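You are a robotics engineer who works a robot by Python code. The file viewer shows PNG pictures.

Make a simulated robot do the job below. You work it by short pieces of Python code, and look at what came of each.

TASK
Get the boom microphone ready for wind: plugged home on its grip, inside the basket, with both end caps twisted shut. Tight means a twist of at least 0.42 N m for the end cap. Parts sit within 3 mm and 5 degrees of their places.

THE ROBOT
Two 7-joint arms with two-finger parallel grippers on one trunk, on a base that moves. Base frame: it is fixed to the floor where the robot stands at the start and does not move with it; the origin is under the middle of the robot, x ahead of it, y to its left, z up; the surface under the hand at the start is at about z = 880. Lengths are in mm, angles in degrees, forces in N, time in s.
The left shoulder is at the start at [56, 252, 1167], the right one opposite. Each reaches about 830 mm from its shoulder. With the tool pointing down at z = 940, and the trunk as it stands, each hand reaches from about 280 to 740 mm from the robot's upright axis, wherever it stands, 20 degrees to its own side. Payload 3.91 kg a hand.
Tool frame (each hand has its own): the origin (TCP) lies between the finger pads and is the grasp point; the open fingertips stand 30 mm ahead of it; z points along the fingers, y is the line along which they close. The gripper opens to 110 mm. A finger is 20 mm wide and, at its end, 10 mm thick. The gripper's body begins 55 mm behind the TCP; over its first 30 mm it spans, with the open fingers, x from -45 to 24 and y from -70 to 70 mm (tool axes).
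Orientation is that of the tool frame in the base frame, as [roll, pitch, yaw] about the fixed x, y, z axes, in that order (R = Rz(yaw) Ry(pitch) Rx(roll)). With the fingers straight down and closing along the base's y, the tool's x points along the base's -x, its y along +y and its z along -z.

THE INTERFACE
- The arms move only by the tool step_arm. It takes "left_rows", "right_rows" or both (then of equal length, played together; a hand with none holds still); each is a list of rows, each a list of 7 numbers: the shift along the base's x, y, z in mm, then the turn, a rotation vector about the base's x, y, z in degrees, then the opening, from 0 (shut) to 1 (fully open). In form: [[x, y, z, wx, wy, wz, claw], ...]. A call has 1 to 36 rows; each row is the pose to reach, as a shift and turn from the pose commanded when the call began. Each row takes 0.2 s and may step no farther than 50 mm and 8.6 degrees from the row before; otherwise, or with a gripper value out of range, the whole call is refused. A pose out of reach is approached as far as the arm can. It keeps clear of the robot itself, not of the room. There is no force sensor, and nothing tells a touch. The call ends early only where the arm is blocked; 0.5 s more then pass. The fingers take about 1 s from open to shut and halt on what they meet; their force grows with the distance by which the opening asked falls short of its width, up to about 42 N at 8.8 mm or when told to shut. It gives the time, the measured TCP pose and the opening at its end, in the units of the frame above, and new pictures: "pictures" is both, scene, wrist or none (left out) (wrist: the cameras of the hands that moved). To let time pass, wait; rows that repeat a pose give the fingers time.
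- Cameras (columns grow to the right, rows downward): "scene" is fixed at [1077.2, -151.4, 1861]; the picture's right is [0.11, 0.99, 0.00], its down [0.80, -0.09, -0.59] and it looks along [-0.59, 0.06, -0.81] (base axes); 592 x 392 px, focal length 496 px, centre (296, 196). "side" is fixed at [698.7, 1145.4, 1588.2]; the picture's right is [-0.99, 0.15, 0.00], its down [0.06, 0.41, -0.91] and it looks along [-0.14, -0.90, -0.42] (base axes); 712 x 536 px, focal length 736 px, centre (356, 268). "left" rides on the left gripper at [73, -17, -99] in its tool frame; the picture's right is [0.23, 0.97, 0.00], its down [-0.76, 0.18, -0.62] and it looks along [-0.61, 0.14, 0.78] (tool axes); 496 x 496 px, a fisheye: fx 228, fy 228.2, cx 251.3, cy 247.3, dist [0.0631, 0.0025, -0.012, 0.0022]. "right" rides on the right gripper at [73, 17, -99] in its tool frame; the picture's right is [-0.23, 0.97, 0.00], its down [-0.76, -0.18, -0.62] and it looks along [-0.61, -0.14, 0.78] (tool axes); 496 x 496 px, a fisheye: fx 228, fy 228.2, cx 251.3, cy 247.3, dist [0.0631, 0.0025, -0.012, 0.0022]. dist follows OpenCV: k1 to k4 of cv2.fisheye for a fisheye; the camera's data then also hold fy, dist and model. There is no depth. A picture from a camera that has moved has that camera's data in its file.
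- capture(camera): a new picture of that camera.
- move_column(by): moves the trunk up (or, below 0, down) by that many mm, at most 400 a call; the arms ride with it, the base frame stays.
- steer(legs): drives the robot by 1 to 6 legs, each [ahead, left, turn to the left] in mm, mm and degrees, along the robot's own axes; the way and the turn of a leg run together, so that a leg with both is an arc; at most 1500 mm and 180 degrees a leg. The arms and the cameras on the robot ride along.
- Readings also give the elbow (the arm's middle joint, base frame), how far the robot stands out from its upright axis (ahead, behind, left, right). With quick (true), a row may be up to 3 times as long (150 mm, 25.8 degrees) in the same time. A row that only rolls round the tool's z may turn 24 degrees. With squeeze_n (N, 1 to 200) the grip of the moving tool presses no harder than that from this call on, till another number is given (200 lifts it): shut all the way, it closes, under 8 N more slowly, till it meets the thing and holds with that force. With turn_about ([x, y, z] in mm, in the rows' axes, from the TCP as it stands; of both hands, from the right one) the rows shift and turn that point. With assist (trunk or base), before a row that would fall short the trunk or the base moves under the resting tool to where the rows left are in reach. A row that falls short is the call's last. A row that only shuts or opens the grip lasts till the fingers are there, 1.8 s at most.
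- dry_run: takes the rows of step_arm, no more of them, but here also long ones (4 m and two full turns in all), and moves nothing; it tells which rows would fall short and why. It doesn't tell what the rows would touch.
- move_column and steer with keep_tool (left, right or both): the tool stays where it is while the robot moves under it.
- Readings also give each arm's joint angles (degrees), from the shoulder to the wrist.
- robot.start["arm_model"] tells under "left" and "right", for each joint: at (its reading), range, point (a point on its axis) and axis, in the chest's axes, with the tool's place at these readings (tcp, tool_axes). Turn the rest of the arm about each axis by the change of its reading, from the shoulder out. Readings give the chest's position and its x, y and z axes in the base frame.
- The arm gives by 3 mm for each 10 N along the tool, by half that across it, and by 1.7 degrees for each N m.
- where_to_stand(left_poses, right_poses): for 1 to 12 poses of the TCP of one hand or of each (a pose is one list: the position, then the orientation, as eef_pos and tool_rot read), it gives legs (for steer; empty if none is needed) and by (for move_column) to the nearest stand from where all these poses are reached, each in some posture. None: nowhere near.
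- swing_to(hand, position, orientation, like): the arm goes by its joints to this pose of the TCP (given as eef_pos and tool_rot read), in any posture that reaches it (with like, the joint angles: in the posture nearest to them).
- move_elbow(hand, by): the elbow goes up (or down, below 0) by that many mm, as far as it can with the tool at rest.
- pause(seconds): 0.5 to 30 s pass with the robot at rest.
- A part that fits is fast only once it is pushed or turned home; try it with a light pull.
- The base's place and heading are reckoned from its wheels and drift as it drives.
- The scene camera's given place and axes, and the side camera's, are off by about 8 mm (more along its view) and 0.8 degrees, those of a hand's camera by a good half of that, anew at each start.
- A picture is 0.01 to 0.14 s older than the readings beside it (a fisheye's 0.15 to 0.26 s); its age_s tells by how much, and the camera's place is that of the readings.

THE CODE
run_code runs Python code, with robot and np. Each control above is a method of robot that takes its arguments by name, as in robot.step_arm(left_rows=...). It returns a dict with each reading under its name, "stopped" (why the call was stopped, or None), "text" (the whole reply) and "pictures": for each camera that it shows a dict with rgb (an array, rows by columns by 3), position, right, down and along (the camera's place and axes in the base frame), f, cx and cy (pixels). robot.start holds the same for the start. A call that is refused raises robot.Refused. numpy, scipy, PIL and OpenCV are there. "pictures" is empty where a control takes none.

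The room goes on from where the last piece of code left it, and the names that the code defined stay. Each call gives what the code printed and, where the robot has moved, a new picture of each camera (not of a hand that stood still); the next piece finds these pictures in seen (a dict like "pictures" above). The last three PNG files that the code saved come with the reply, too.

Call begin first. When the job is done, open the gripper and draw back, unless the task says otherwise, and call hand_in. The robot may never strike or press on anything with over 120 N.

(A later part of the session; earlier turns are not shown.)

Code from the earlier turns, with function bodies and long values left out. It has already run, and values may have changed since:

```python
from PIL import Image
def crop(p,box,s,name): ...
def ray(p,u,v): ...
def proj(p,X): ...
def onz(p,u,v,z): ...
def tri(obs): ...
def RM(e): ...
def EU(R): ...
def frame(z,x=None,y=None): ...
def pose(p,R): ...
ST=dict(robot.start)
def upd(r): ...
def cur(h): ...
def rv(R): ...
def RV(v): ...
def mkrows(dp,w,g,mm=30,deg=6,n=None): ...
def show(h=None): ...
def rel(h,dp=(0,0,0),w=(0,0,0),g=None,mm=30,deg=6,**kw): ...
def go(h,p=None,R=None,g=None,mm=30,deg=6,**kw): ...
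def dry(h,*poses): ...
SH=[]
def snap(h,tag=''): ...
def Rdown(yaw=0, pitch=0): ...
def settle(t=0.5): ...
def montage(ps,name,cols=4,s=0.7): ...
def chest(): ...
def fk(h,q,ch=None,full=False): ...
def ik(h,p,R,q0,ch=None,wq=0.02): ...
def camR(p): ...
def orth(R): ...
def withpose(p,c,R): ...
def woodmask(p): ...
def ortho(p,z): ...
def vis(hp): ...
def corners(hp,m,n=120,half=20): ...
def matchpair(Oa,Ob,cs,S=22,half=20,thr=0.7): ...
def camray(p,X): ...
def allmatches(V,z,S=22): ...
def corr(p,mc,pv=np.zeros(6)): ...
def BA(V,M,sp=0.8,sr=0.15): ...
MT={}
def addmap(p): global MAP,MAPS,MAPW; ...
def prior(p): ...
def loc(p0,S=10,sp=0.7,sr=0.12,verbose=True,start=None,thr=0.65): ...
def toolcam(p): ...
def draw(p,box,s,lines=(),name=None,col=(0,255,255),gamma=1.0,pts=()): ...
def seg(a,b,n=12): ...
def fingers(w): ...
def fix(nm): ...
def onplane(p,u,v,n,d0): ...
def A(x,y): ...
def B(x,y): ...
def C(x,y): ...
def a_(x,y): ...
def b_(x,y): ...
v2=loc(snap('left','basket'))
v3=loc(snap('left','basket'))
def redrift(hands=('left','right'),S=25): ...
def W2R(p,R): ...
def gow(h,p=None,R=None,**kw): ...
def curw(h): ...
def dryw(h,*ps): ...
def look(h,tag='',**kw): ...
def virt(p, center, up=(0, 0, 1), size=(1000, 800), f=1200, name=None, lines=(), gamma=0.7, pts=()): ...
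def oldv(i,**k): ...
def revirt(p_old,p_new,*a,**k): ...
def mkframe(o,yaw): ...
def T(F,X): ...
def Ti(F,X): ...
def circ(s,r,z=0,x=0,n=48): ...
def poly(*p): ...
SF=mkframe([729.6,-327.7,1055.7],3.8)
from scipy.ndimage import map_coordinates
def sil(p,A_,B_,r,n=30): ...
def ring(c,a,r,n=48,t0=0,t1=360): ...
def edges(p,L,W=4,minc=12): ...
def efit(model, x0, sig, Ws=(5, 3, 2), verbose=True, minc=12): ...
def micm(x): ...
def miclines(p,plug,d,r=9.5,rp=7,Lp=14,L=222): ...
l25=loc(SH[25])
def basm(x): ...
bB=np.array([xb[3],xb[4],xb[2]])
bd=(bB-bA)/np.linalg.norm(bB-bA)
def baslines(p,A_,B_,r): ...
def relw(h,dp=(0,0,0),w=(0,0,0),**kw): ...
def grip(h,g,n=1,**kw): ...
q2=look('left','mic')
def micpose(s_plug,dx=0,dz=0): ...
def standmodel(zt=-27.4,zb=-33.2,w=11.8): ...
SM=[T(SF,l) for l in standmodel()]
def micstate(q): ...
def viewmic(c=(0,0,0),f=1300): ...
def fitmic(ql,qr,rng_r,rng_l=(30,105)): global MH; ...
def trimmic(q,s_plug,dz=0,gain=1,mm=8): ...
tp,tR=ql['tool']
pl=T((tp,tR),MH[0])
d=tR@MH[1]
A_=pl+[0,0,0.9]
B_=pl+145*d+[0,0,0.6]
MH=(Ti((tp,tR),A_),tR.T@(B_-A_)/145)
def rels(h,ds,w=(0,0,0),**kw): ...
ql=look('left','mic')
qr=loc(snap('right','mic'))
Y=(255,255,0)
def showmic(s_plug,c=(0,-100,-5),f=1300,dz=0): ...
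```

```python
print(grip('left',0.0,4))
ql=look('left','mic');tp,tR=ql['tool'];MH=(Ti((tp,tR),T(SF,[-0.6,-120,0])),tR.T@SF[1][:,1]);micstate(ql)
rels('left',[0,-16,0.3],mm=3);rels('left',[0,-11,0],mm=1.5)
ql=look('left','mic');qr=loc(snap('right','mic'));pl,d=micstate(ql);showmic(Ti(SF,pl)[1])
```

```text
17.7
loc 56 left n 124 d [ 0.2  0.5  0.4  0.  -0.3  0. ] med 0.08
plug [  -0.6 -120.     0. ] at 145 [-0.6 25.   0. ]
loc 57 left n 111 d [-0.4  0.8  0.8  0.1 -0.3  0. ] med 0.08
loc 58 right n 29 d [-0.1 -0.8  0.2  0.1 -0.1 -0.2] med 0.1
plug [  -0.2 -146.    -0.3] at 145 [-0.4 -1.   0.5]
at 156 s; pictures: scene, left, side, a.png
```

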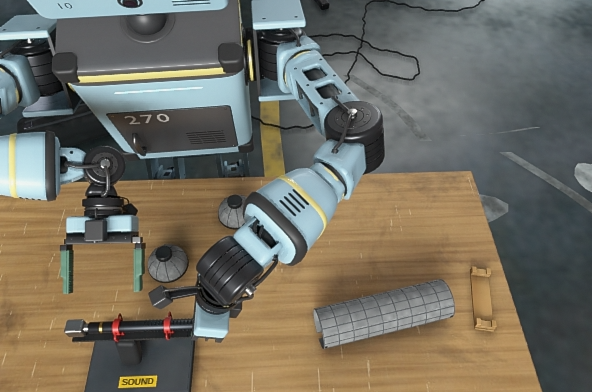

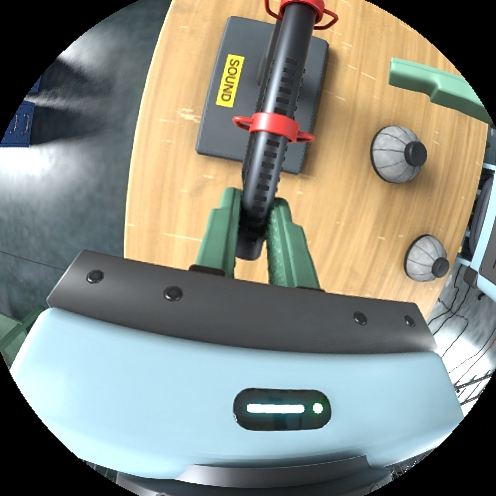

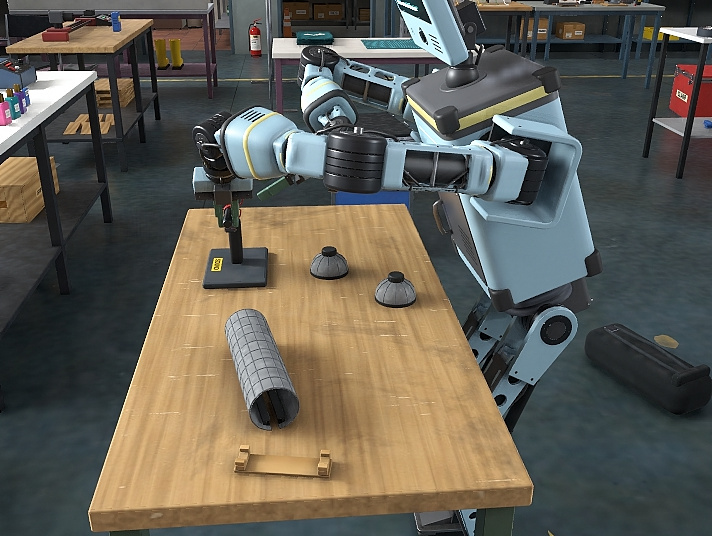

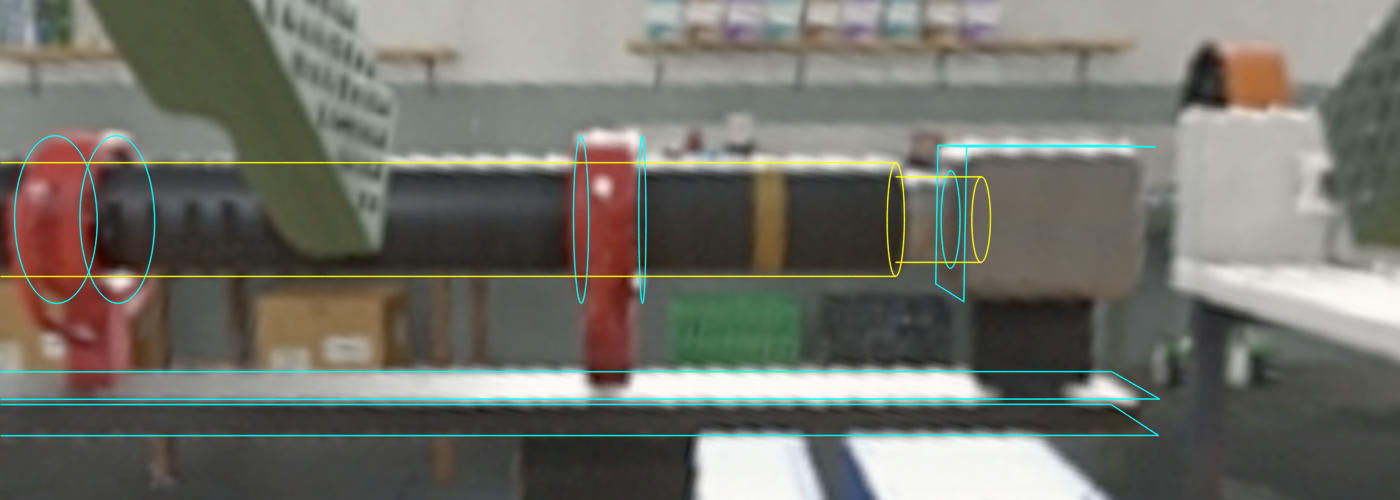

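```python
def band(qr):
    # axial place of the gold band and the far ring, seen from the side
    s=np.arange(-135,-70,0.25);out=[]
    v=qr['position']-SF[0];sg=np.sign(v@SF[1][:,0])
    prof=0
    for dz in(-3,-1.5,0,1.5,3):
        uv=proj(qr,T(SF,np.stack([np.full(len(s),sg*9.0),s,np.full(len(s),dz)],1)))
        prof=prof+np.stack([map_coordinates(qr['rgb'][...,c].astype(float),[uv[:,1],uv[:,0]],order=1) for c in range(3)],1)/5
    g=np.maximum(np.minimum(prof[:,0],prof[:,1]*1.3)-prof[:,2]-20,0)*(s<-93);r=np.maximum(prof[:,0]-prof[:,1]-25,0)*(s>-95)
    return round(float(g@s/max(g.sum(),1e-6)),2),round(float(r@s/max(r.sum(),1e-6)),2)
qr0=qr
def rsnap():
    p=snap('right');return withpose(p,qr0['position'],camR(qr0))
print(band(qr));ims=[]
for st in(4,3,2,2):
    r=rels('left',[0,-st,0],mm=1.0)
    ql=look('left','mic',verbose=False);qr=rsnap();pl,d=micstate(ql);print(st,band(qr))
    ims.append(virt(qr,T(SF,(0,-115,-5)),size=(900,280),f=1300,lines=SM)['im'])
    if r['stopped']: break
Image.fromarray(np.vstack(ims)).save('a.png')
```

```text
(-110.93, -84.6)
plug [  -0.2 -148.4   -0.3] at 145 [-0.3 -3.4  0.4]
4 (-113.81, -85.13)
plug [  -0.3 -152.5   -0. ] at 145 [-0.4 -7.5  0.6]
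3 (-117.76, -84.86)
plug [  -0.3 -152.5   -0.1] at 145 [-0.3 -7.5  0.4]
2 (-118.33, -85.36)
plug [  -0.3 -152.6   -0.1] at 145 [-0.2 -7.6  0.6]
2 (-118.9, -85.81)
at 161 s; pictures: scene, left, side, a.png
```

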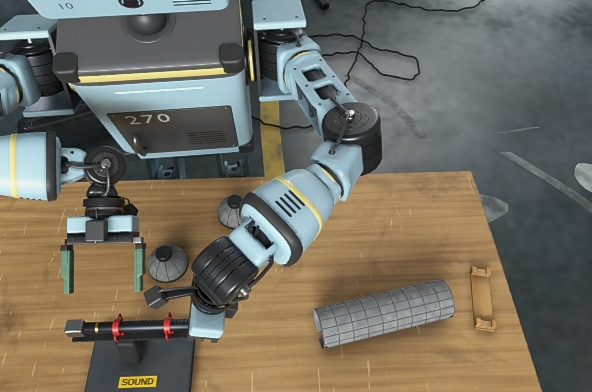

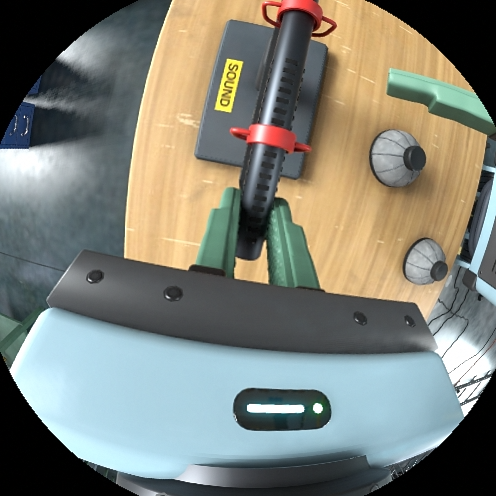

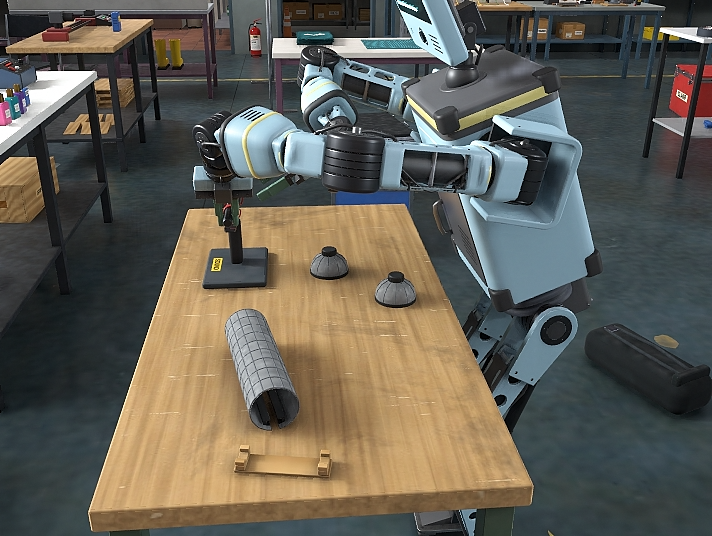

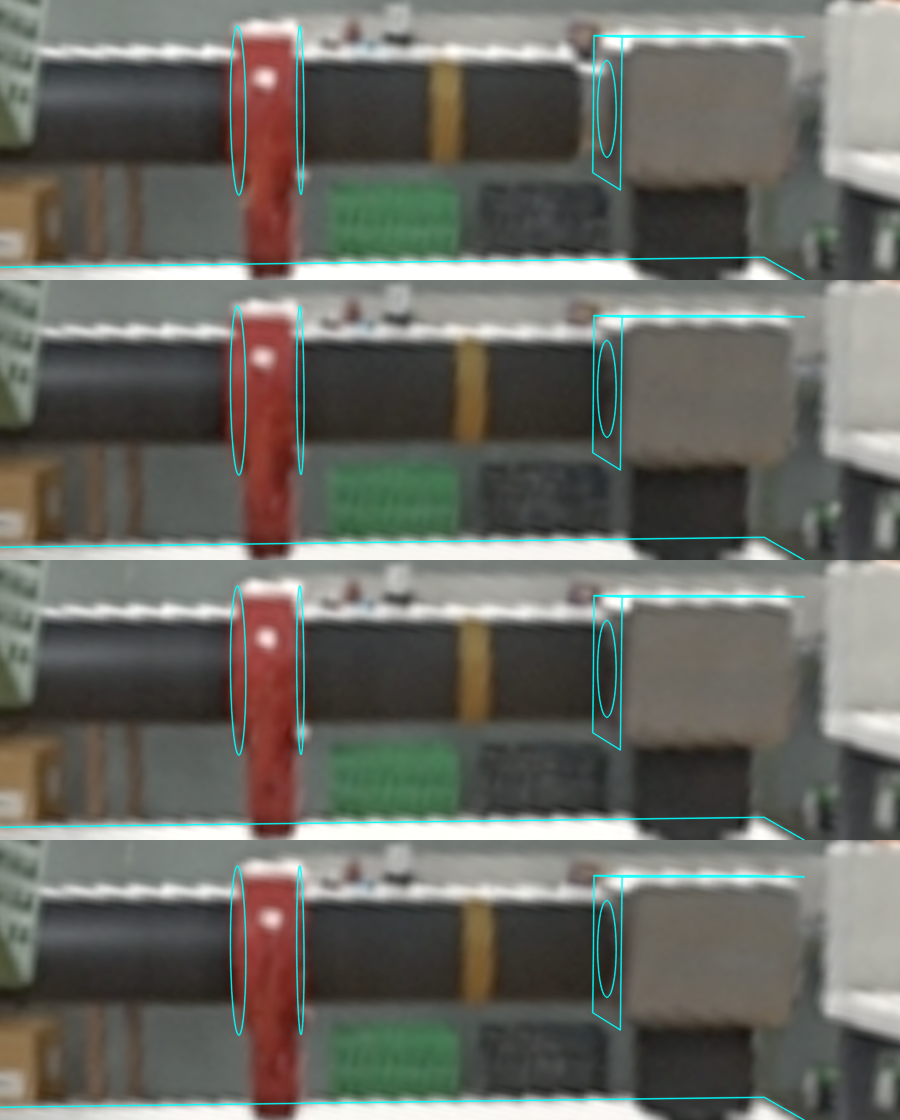

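```python
ims=[]
for st in(-4,-1,-1):
    r=rels('left',[0,-st,0],mm=1.0)
    ql=look('left','mic',verbose=False);qr=rsnap();pl,d=micstate(ql);b=band(qr);print(st,b,round(b[0]-b[1],2))
    ims.append(virt(qr,T(SF,(0,-125,-5)),size=(1100,380),f=2000,gamma=0.5)['im'])
Image.fromarray(np.vstack(ims)).save('a.png')
```

```text
plug [  -0.3 -152.6   -0.1] at 145 [-0.2 -7.6  0.6]
-4 (-118.11, -84.98) -33.13
plug [  -0.3 -152.6   -0.1] at 145 [-0.4 -7.6  0.5]
-1 (-117.55, -84.73) -32.82
plug [  -0.4 -152.6   -0.1] at 145 [-0.5 -7.6  0.5]
-1 (-117.56, -84.73) -32.83
at 165 s; pictures: scene, side, a.png
```

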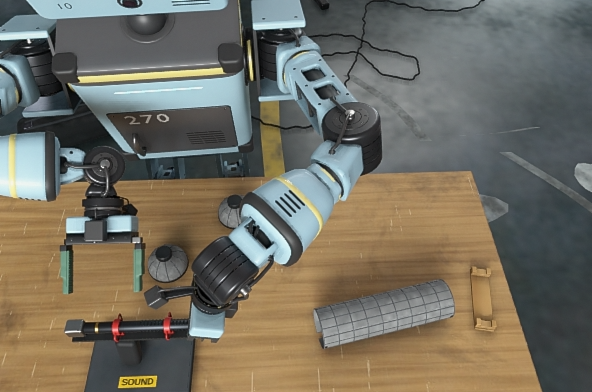

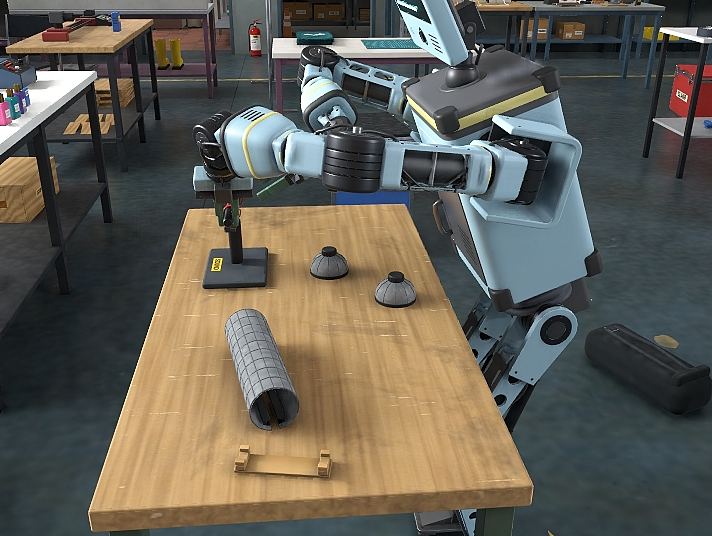

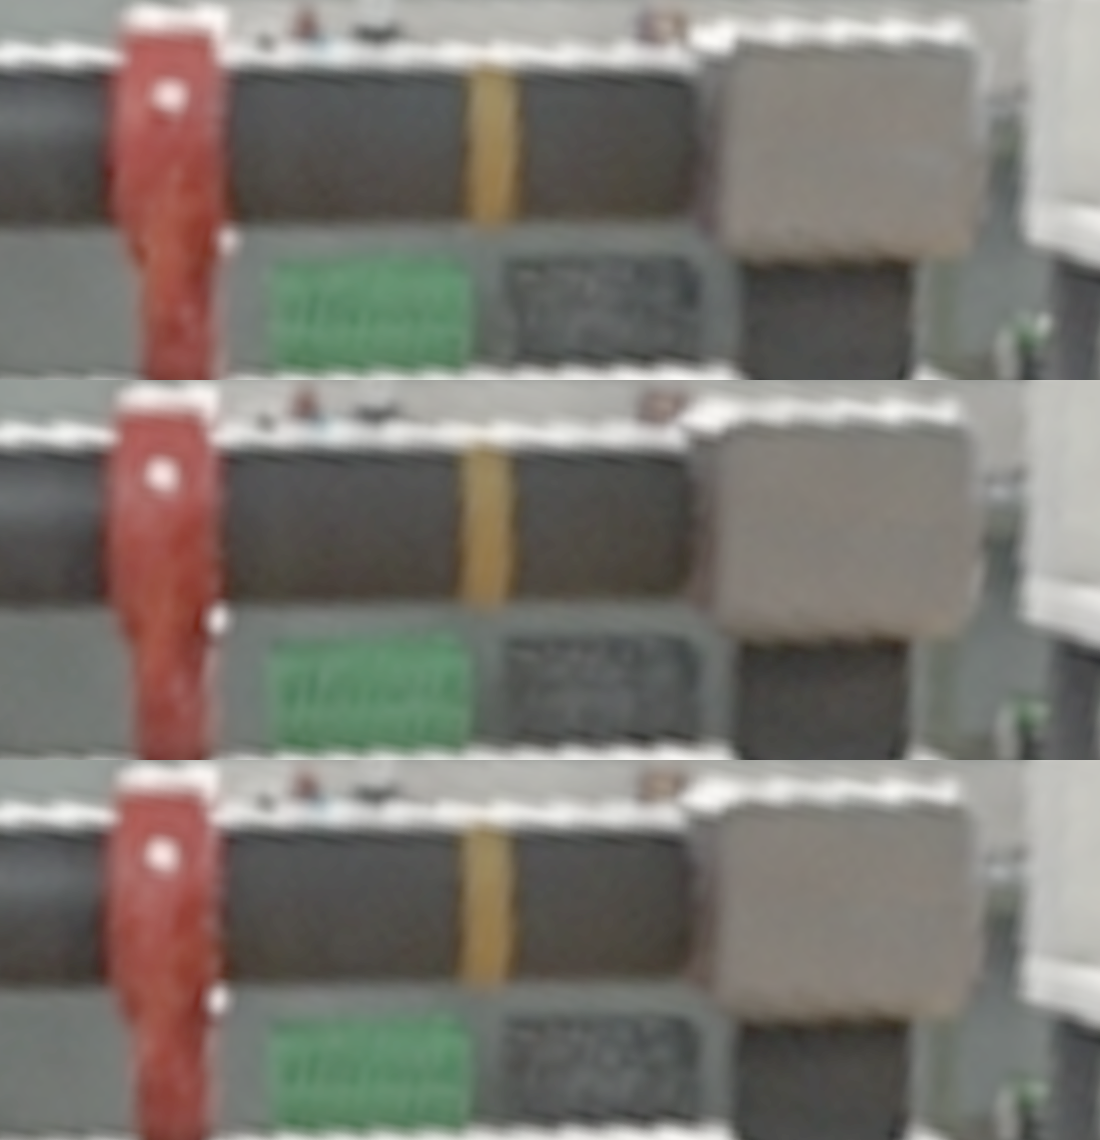

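```python
rels('left',[0,-2,0],mm=1.0)
print(grip('left',0.45,3))
rels('left',[0,45,20],mm=12);rels('left',[0,60,70],mm=30)
gow('right',[630,-470,1140],Rdown(30,35),mm=30,deg=8);gow('right',[700,-450,1160],Rdown(86,0),mm=30,deg=8);gow('right',[744,-395,1108],Rdown(86,0),mm=25)
qr=look('right','mic')
virt(qr,T(SF,(0,-125,0)),up=(-1,0,0),size=(1400,500),f=1600,lines=[(l,Y) for l in miclines(qr,T(SF,[0,-153.5,0]),SF[1][:,1],9.3)],name='a.png');
virt(qr,T(SF,(0,-125,0)),up=(-1,0,0),size=(1400,500),f=1600,name='b.png');
```

```text
50.0
loc 73 right n 109 d [ 0.5  0.9  0.4  0.1 -0.2 -0.1] med 0.07
at 175 s; pictures: scene, right, left, side, a.png, b.png
```

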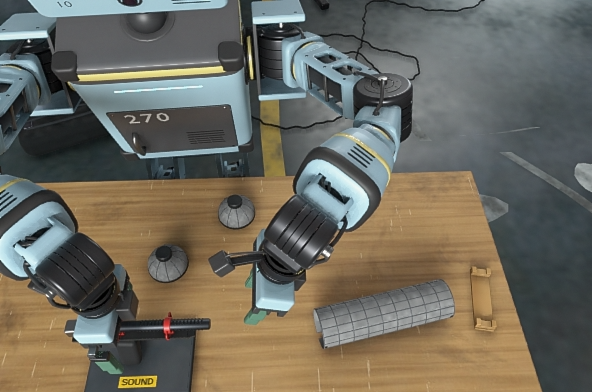

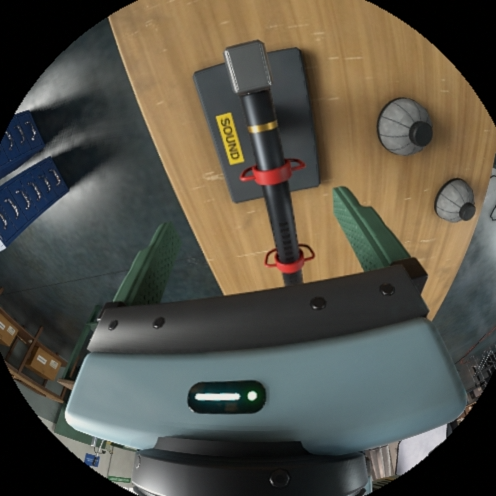

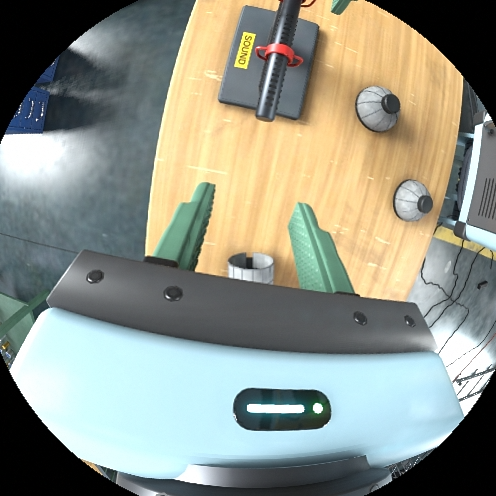

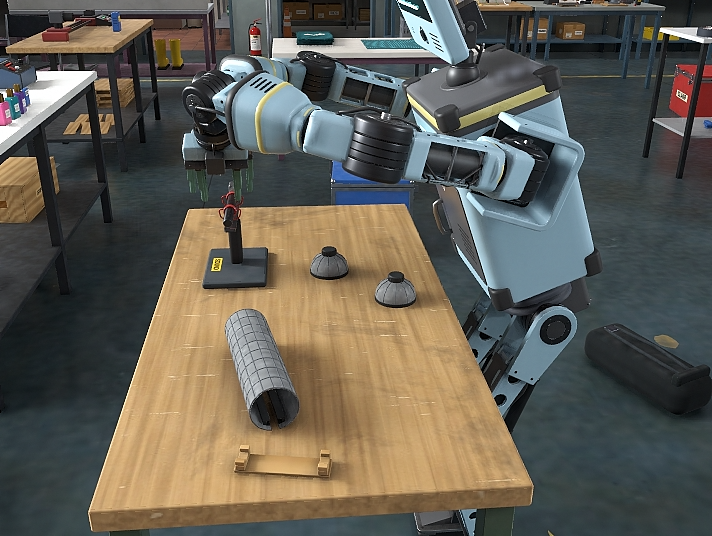

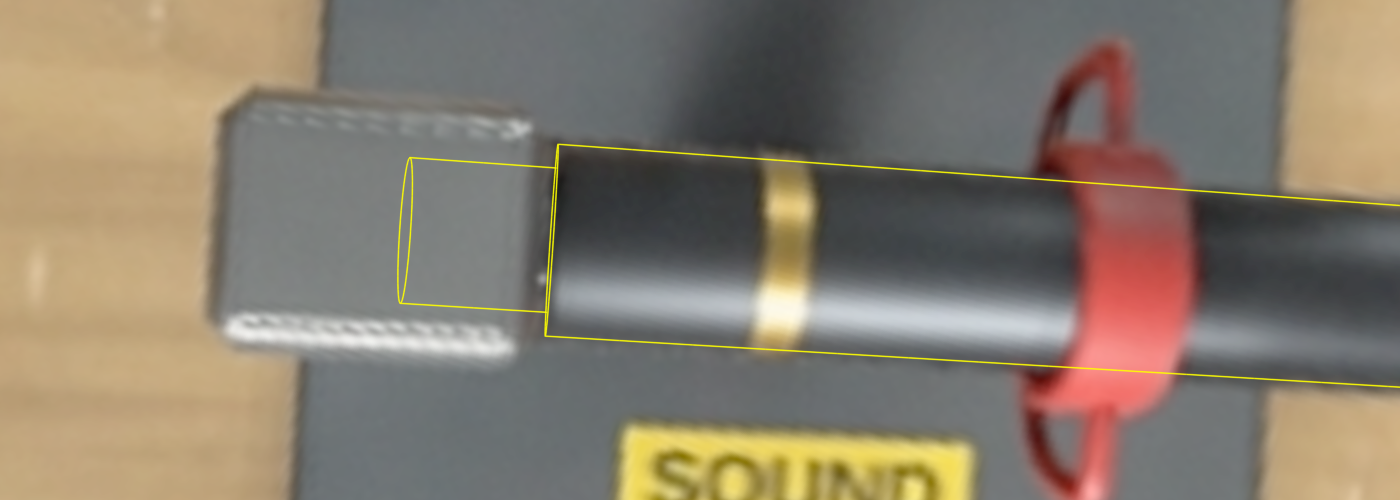

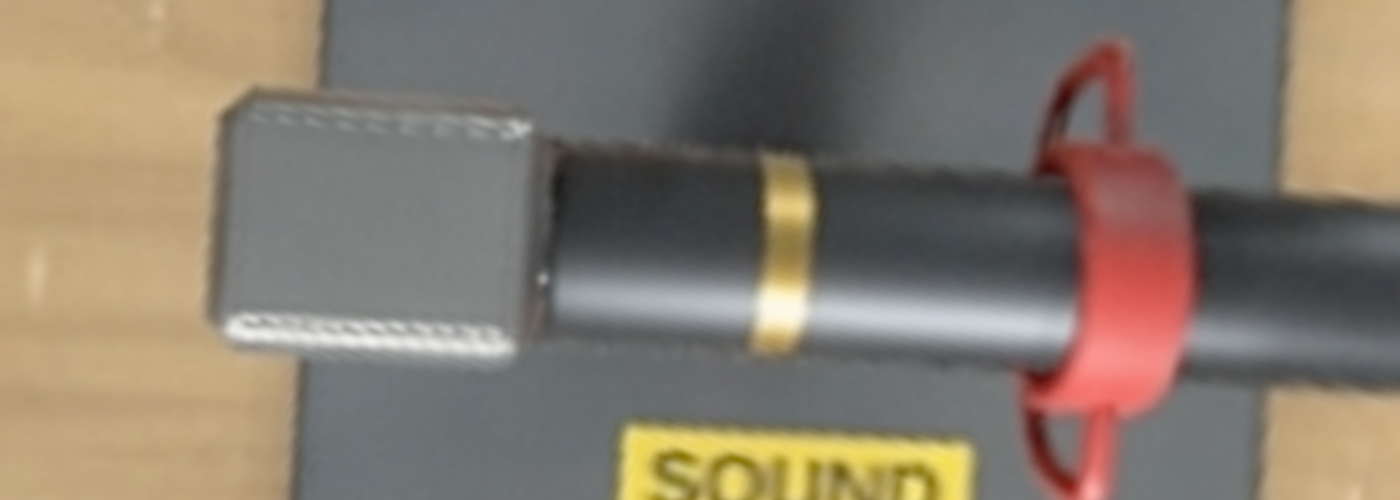

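```python
gow('right',[700,-450,1170],Rdown(86,0),mm=30);gow('right',[590,-580,1180],Rdown(10,10),mm=40,deg=8)
BF=(bB.copy(),np.stack([np.cross(-bd,[0,0,1]),-bd,[0,0,1]],1))
byaw=np.degrees(np.arctan2(-bd[1],-bd[0]));print(byaw)
def campose(h,c,R): return np.array(c)-R@MT[h][0],R
a0=([680,100,1160],Rdown(-20,0));a1=([680,180,1100],Rdown(byaw,40));a2=campose('left',T(BF,[0,-85,35]),Rdown(byaw,68))
print(a2[0]);t=dryw('left',a0,a1,a2);print(t)
```

```text
-82.01426117238262
[690.9 171.5 982.8]
left hand would fall short: row 3 (row 3: the arm is stretched; short by 16.0 mm and 4.0 degrees; the last pose is in reach with the trunk moved by -50.0 mm; with assist the robot looks for a place from which the rows are in reach)
at 179 s; pictures: scene, right, side
```

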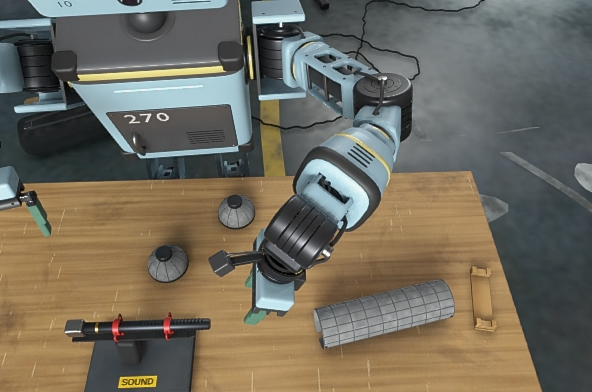

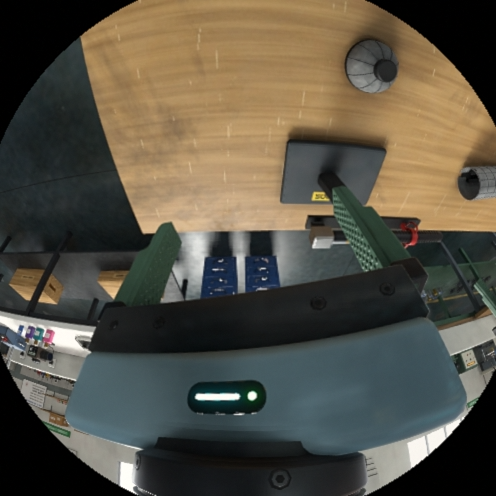

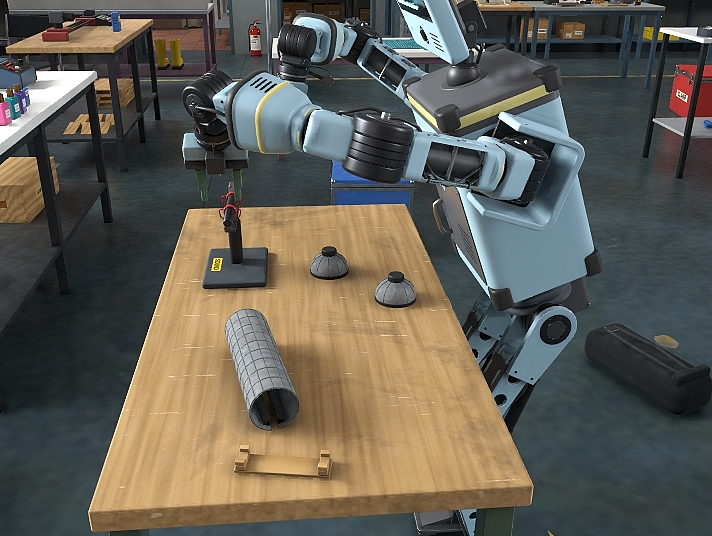

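```python
Rb=Rdown(byaw,0);gb=T(BF,[0,138,2])
print(dryw('left',([690,0,1160],Rdown(0,0)),(gb+[0,0,130],Rb),(gb,Rb)))
gow('left',[690,0,1170],Rdown(0,0),g=1.0,mm=40,deg=8);gow('left',gb+[0,0,130],Rb,mm=35,deg=8)
qb=look('left','basket');show('left')
def basmodel(R=39.5,L=268,cs=12,gz=(-33.8,-26.8),gw=12.7,ow=17,tz=-24.8,sw=6):
    Ls=[circ(0,R),circ(L,R)]
    for sg in(-1,1):
        Ls.append(poly([sg*sw,cs,tz],[sg*ow,cs,tz],[sg*ow,cs,-35],[sg*sw,cs,-38],[sg*sw,cs,gz[0]],[sg*gw,cs,gz[0]],[sg*gw,cs,gz[1]],[sg*sw,cs,gz[1]],[sg*sw,cs,tz],[sg*sw,110,tz]))
        Ls.append(poly([sg*ow,cs,tz],[sg*ow,110,tz]));Ls.append(poly([sg*sw,0,-39],[sg*sw,110,-39]))
    return Ls
def blines(p,F,**k): return [T(F,l) for l in basmodel(**k)]+sil(p,T(F,[0,0,0]),T(F,[0,268,0]),39.5)
virt(qb,T(BF,[0,110,0]),up=(-1,0,0),size=(1400,600),f=900,lines=blines(qb,BF),name='a.png')
q40=loc(SH[40],start=q2,verbose=False)
ims=[virt(p,T(BF,[0,12,-28]),size=(700,500),f=2000,lines=blines(p,BF),gamma=0.4)['im'] for p in(v2,v3)]
ims2=[virt(p,T(BF,[0,12,-28]),size=(700,500),f=2000,gamma=0.4)['im'] for p in(v2,v3)]
Image.fromarray(np.vstack([np.hstack(ims),np.hstack(ims2)])).save('b.png')
```

```text
every row is in reach
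loc 74 left n 100 d [ 0.7 -2.3 -0.7 -0.   0.1  0. ] med 0.11
left [ 695.5   54.  1052.9] [179.9  -0.2  97.5] w 109.8 q [121.1  57.7 -97.3  85.2  95.3 -92.4 -54.6] elb [ 411.5  169.6 1228.6]
at 185 s; pictures: scene, left, side, a.png, b.png
```

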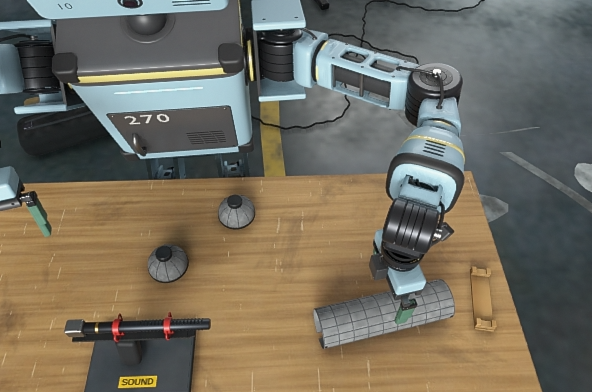

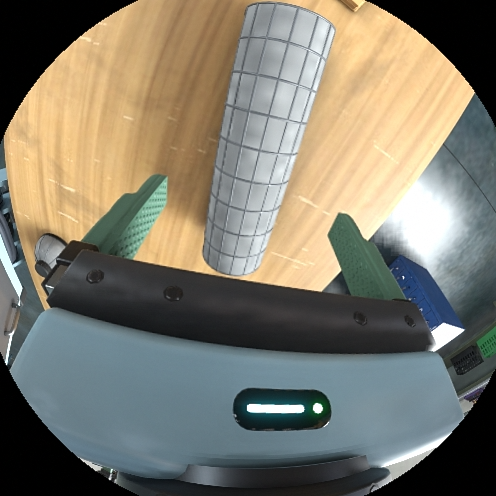

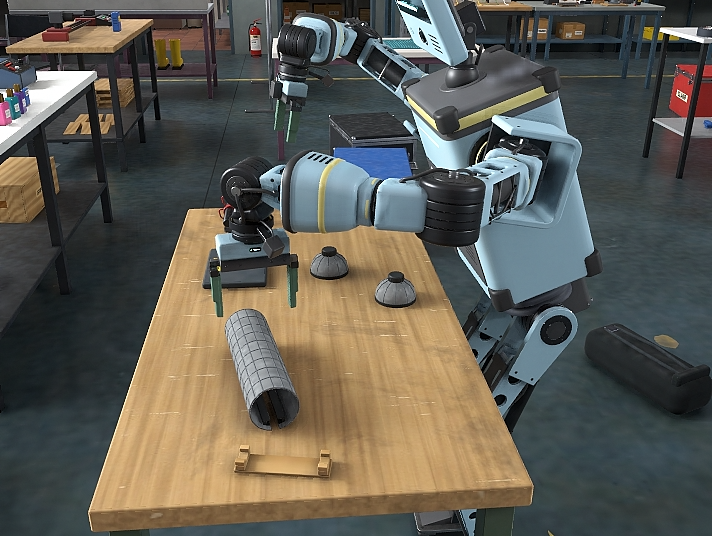

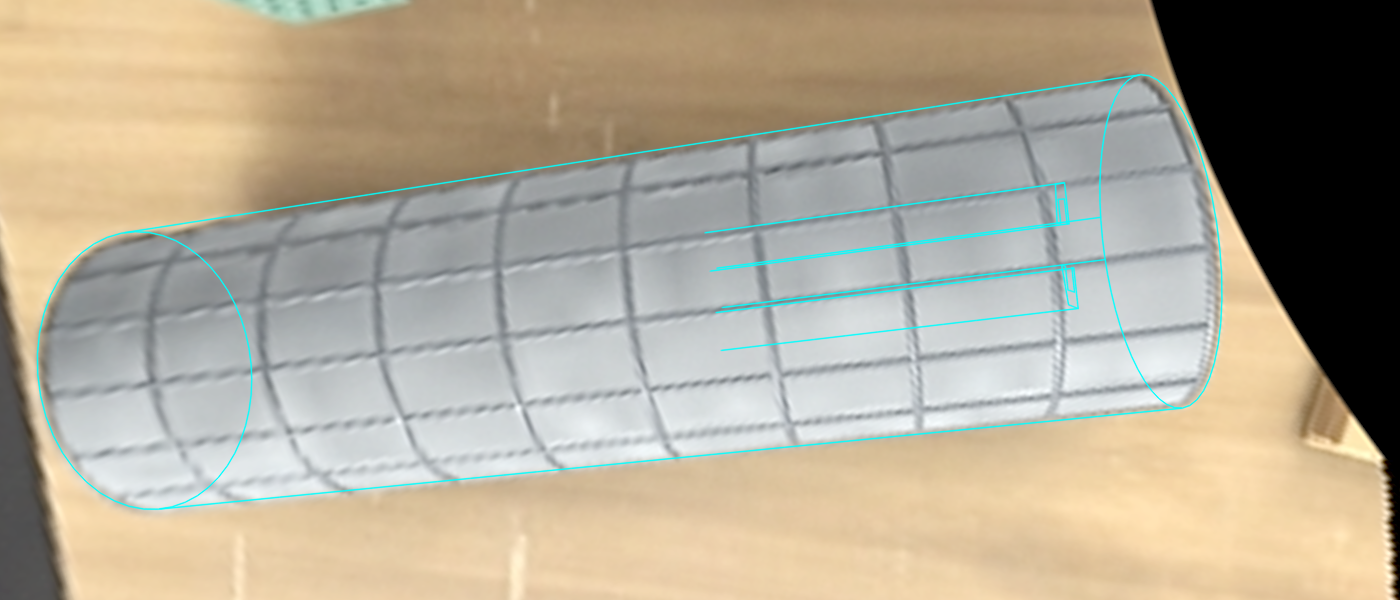

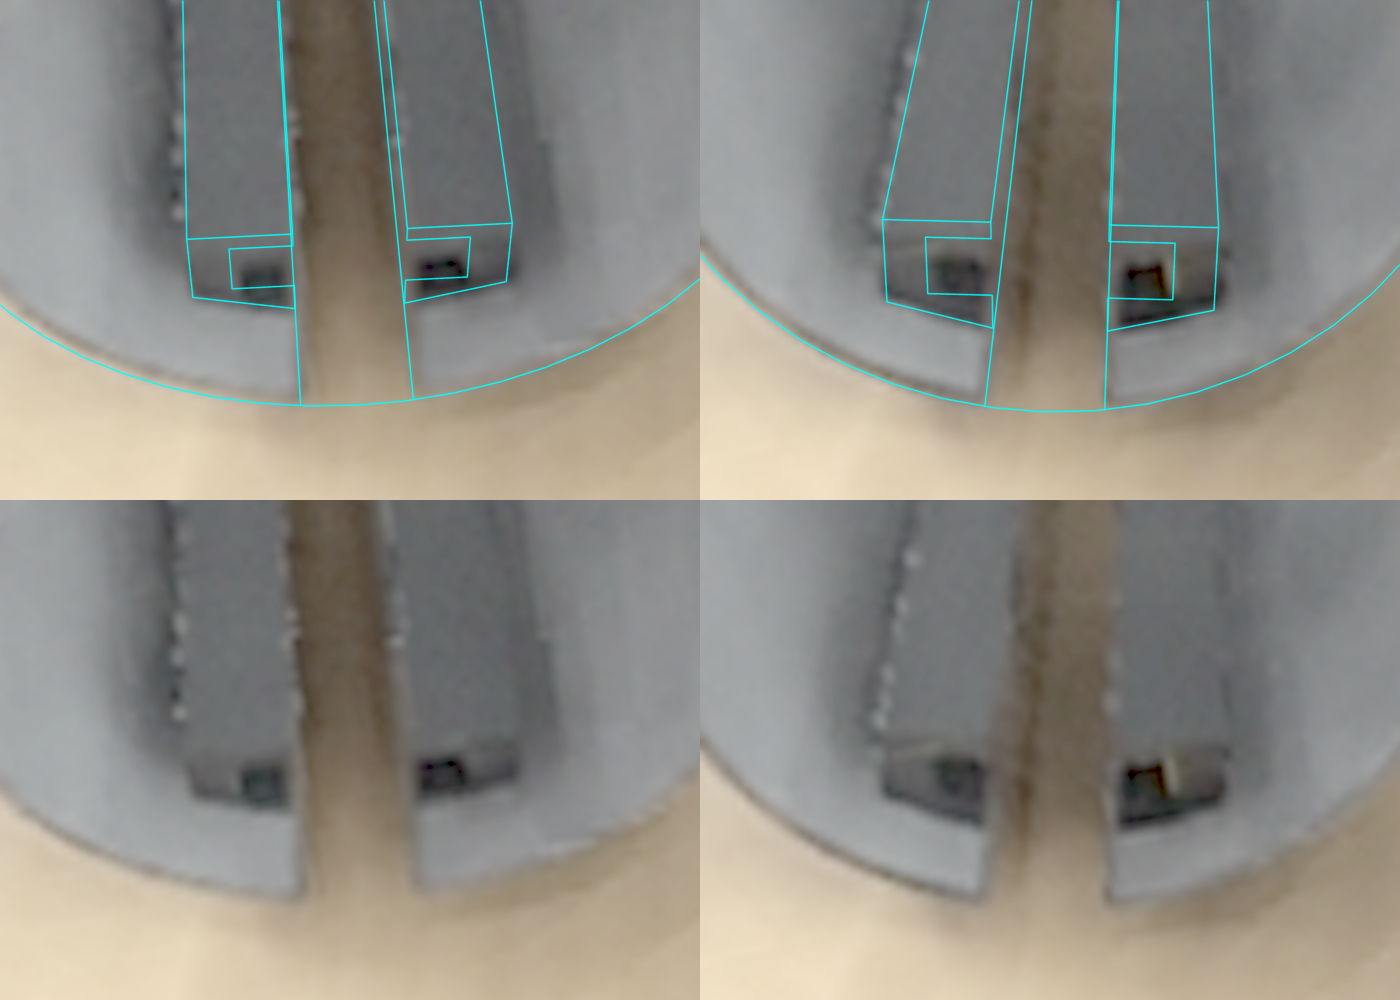

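```python
tp,tR=qb['tool'];print(tp-gb,rv(tR@Rb.T))
relw('left',gb+[0,0,45]-tp,rv(Rb@tR.T),mm=25)
q=look('left','basket');tp,tR=q['tool'];print(tp-gb,rv(tR@Rb.T))
def bfit(views,F,rng,rims=(),sig=(2,2,1,1,0.5,2),Ws=(4,3,2)):
    # x: dx, dz at the rear rim, yaw, pitch, radius, ds
    def mk(x):
        R=F[1]@RV([x[3],0,x[2]]);return T(F,[x[0],x[5],x[1]]),R
    def m(x):
        G=mk(x);out=[(p,L) for p,(a,b) in zip(views,rng) for L in sil(p,T(G,[0,a,0]),T(G,[0,b,0]),x[4])]
        for p,s_,t0,t1 in rims:
            t=np.radians(np.linspace(t0,t1,25));out.append((p,T(G,np.stack([x[4]*np.cos(t),np.full(25,s_),x[4]*np.sin(t)],1))))
        return out
    x=efit(m,[0,0,0,0,39.2,0],sig,Ws=Ws);return mk(x),x
BF2,x=bfit([qb,q,l25,sceneC],BF,[(10,260),(40,200),(10,260),(10,260)],rims=[(qb,0,20,160),(v3,0,160,250),(v3,0,290,380)])
gb=T(BF2,[0,138,2]);print(tp-gb)
relw('left',gb-tp,rv(Rb@tR.T),mm=12)
q=look('left','basket');tp,tR=q['tool'];print(tp-gb,rv(tR@Rb.T))
draw(q,(60,0,440,300),3,blines(q,BF2),name='a.png');
```

```text
[ -0.1  -2.3 129.3] [0.3 0.1 0.1]
loc 75 left n 41 d [ 0.7 -2.6  0.  -0.1  0.   0. ] med 0.08
[ 0.2 -0.  43.8] [0.2 0.  0.1]
efit [0.01, -0.83, 0.26, 0.24, 38.6, -0.42] n 288 med 0.39
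[-0.4 -0.6 44.1]
loc 76 left n 21 d [ 0.5 -1.9  0.2 -0.1 -0.   0. ] med 0.07
[ 0.8 -0.3  1.3] [-0.1 -0.2  0.1]
at 188 s; pictures: scene, left, side, a.png
```

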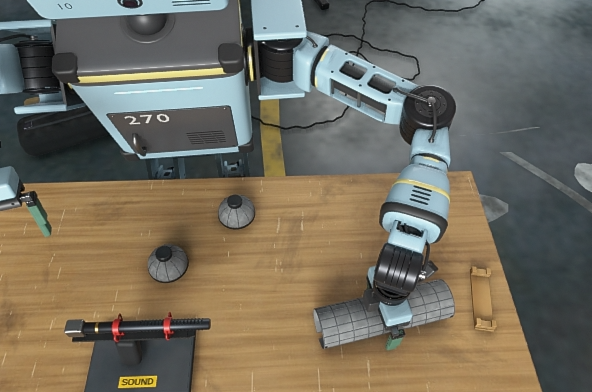

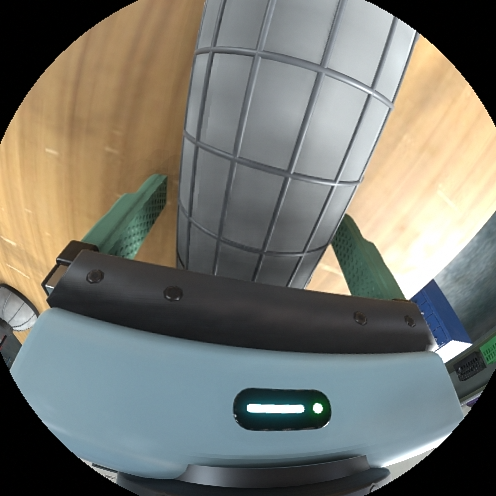

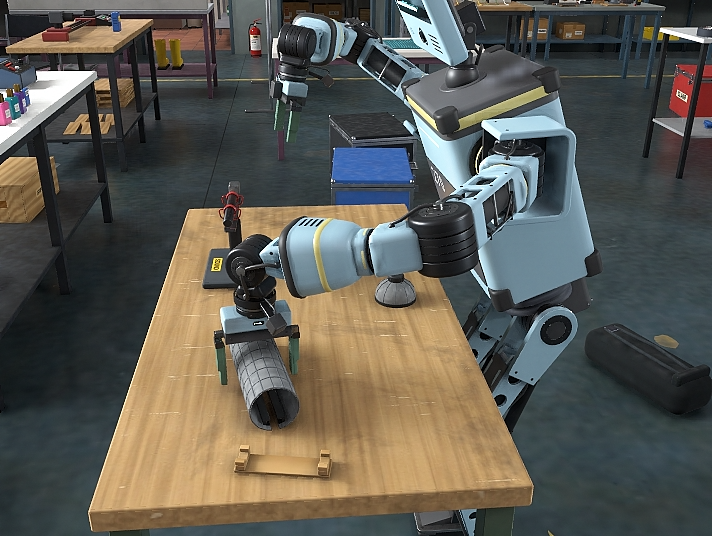

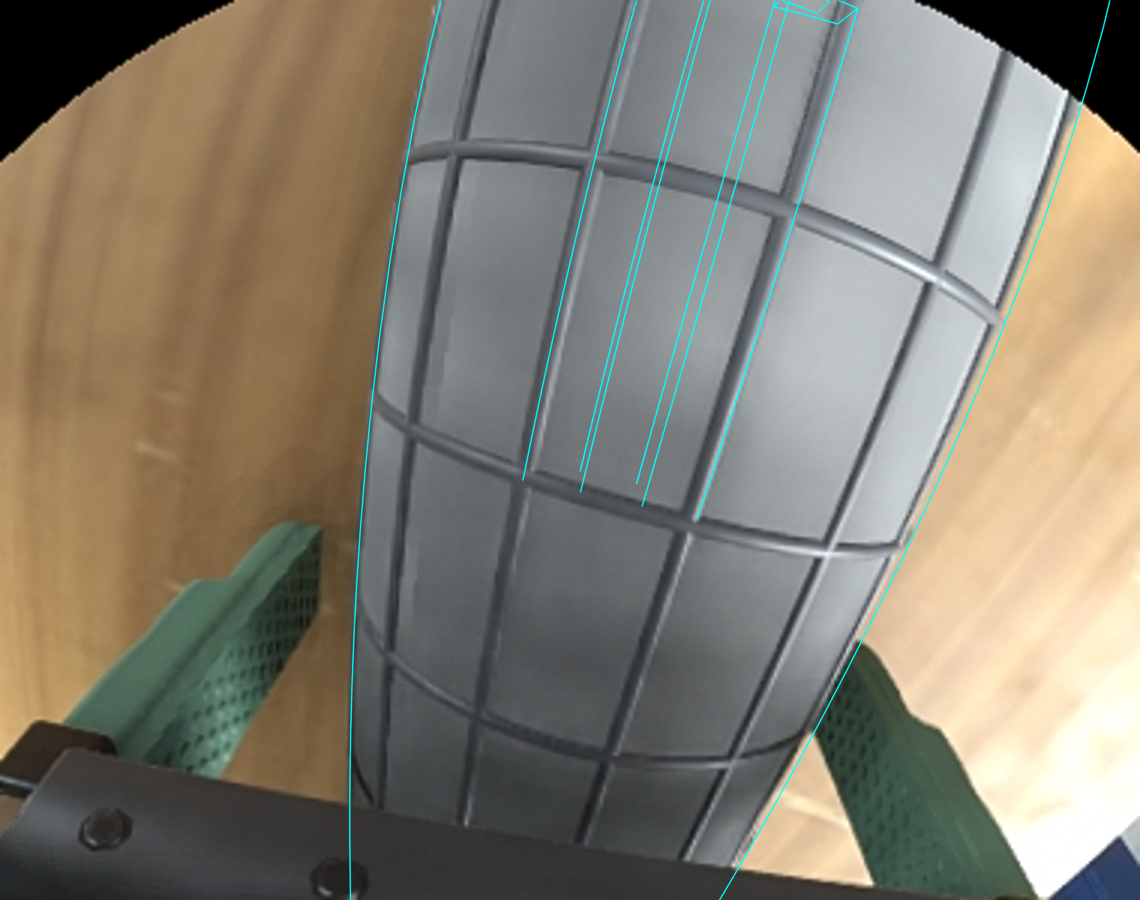

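```python
relw('left',[-0.3,0,-1.0],g=0.8,mm=5)
print(grip('left',0.0,5,squeeze_n=32))
qg=look('left','basket');tp,tR=qg['tool'];print(tp-gb,rv(tR@Rb.T),ST['left_gripper_width'])
BH=(Ti((tp,tR),BF2[0]),tR.T@BF2[1])
relw('left',[0,0,20],mm=5);relw('left',[0,0,140],mm=25)
q=look('left','basket');print(ST['left_gripper_width'])
def comp(F,G): return T(F,G[0]),F[1]@G[1]
def ribs(R=38.8):
    L=[]
    for k in(-2,-1,0,1,2):
        t=np.radians(22.5*k);L.append(seg([R*np.sin(t),30,R*np.cos(t)],[R*np.sin(t),170,R*np.cos(t)]))
    for s_ in np.arange(1,6)*268/9: L.append(circ(s_,R)[4:21])
    return L
a=draw(qg,(130,0,430,300),2.3,[T(comp(qg['tool'],BH),l) for l in ribs()]);b=draw(q,(130,0,430,300),2.3,[T(comp(q['tool'],BH),l) for l in ribs()])
Image.fromarray(np.hstack([a,b])).save('a.png')
```

```text
78.8
loc 77 left n 29 d [ 0.7 -2.7  0.4 -0.1 -0.   0.1] med 0.05
[ 0.1 -0.3  0.2] [-0.1 -0.2  0.1] 78.8
loc 78 left n 100 d [ 0.7 -2.2  0.2  0.  -0.   0.1] med 0.06
78.8
at 194 s; pictures: scene, left, side, a.png
```

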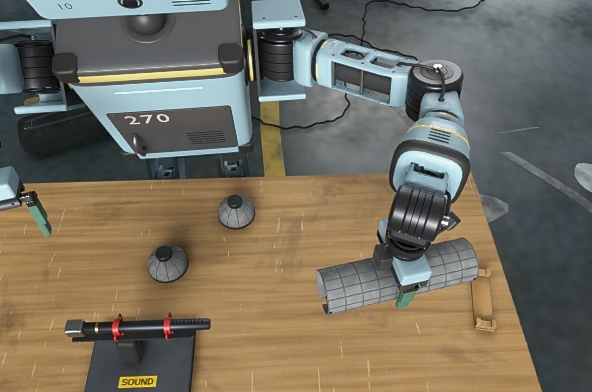

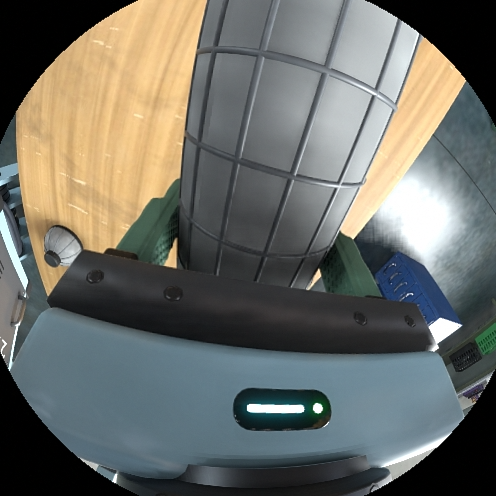

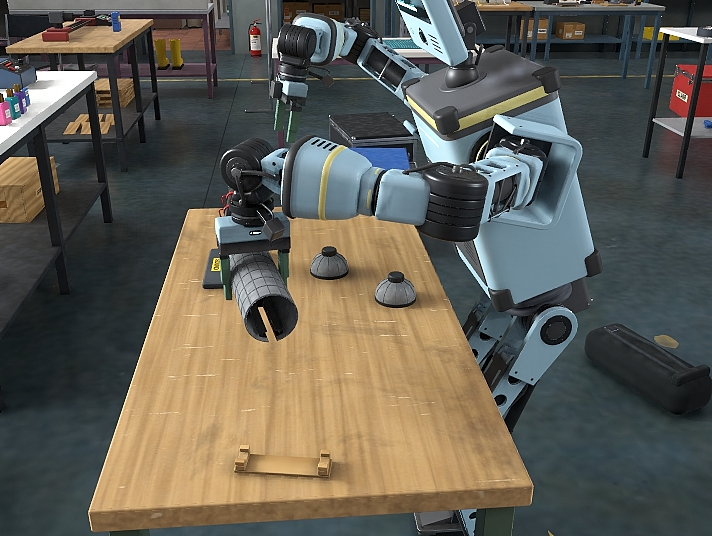

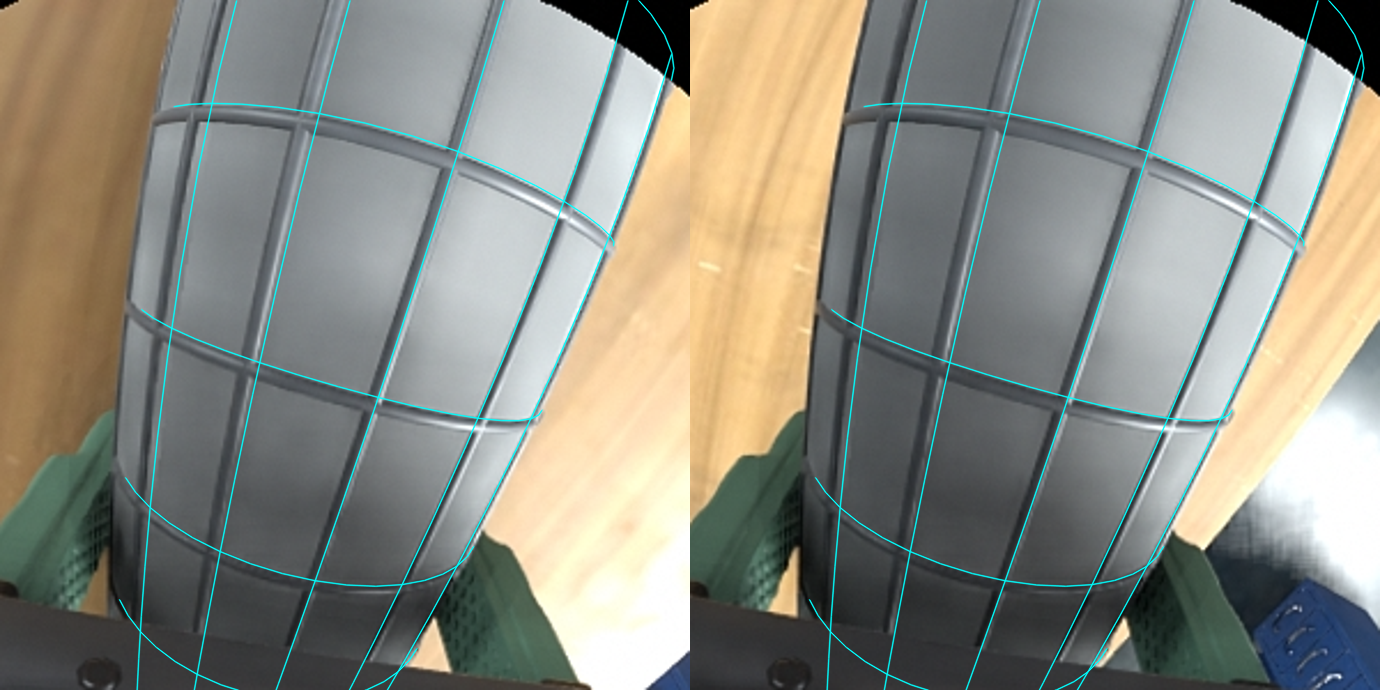

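```python
relw('left',[-20,-20,30],[0,0,84],mm=20,deg=5);relw('left',[-20,-20,0],[0,0,84.2],mm=20,deg=5)
def baspose(F):  # tool pose that puts the basket at frame F
    R=F[1]@BH[1].T;return F[0]-R@BH[0],R
F1=(np.array([585,-130,1100.]),SF[1].copy())
Rr=Rdown(86.2,72);a2=campose('right',T(F1,[0,-112,-24]),Rr);print(a2[0])
print(dryw('left',baspose(F1)))
print(dryw('right',([580,-400,1170],Rdown(60,40)),(a2[0]+[0,-80,0],Rr),a2));show()
```

```text
[ 606.1 -122.6 1117.4]
every row is in reach
every row is in reach
left [ 656.    17.  1112.1] [179.8   0.1 -94.4] w 78.8 q [128.7  59.1 -97.5  95.4 100.4 -98.  122.5] elb [ 395.7  171.4 1256.6]
right [ 590.7 -588.  1178.9] [ 179.9    9.9 -170.1] w 109.9 q [ 148.6   52.1 -106.4  114.9  109.6  -87.3   49.6] elb [ 380.4 -845.6 1330.6]
at 202 s; pictures: scene, left, side
```

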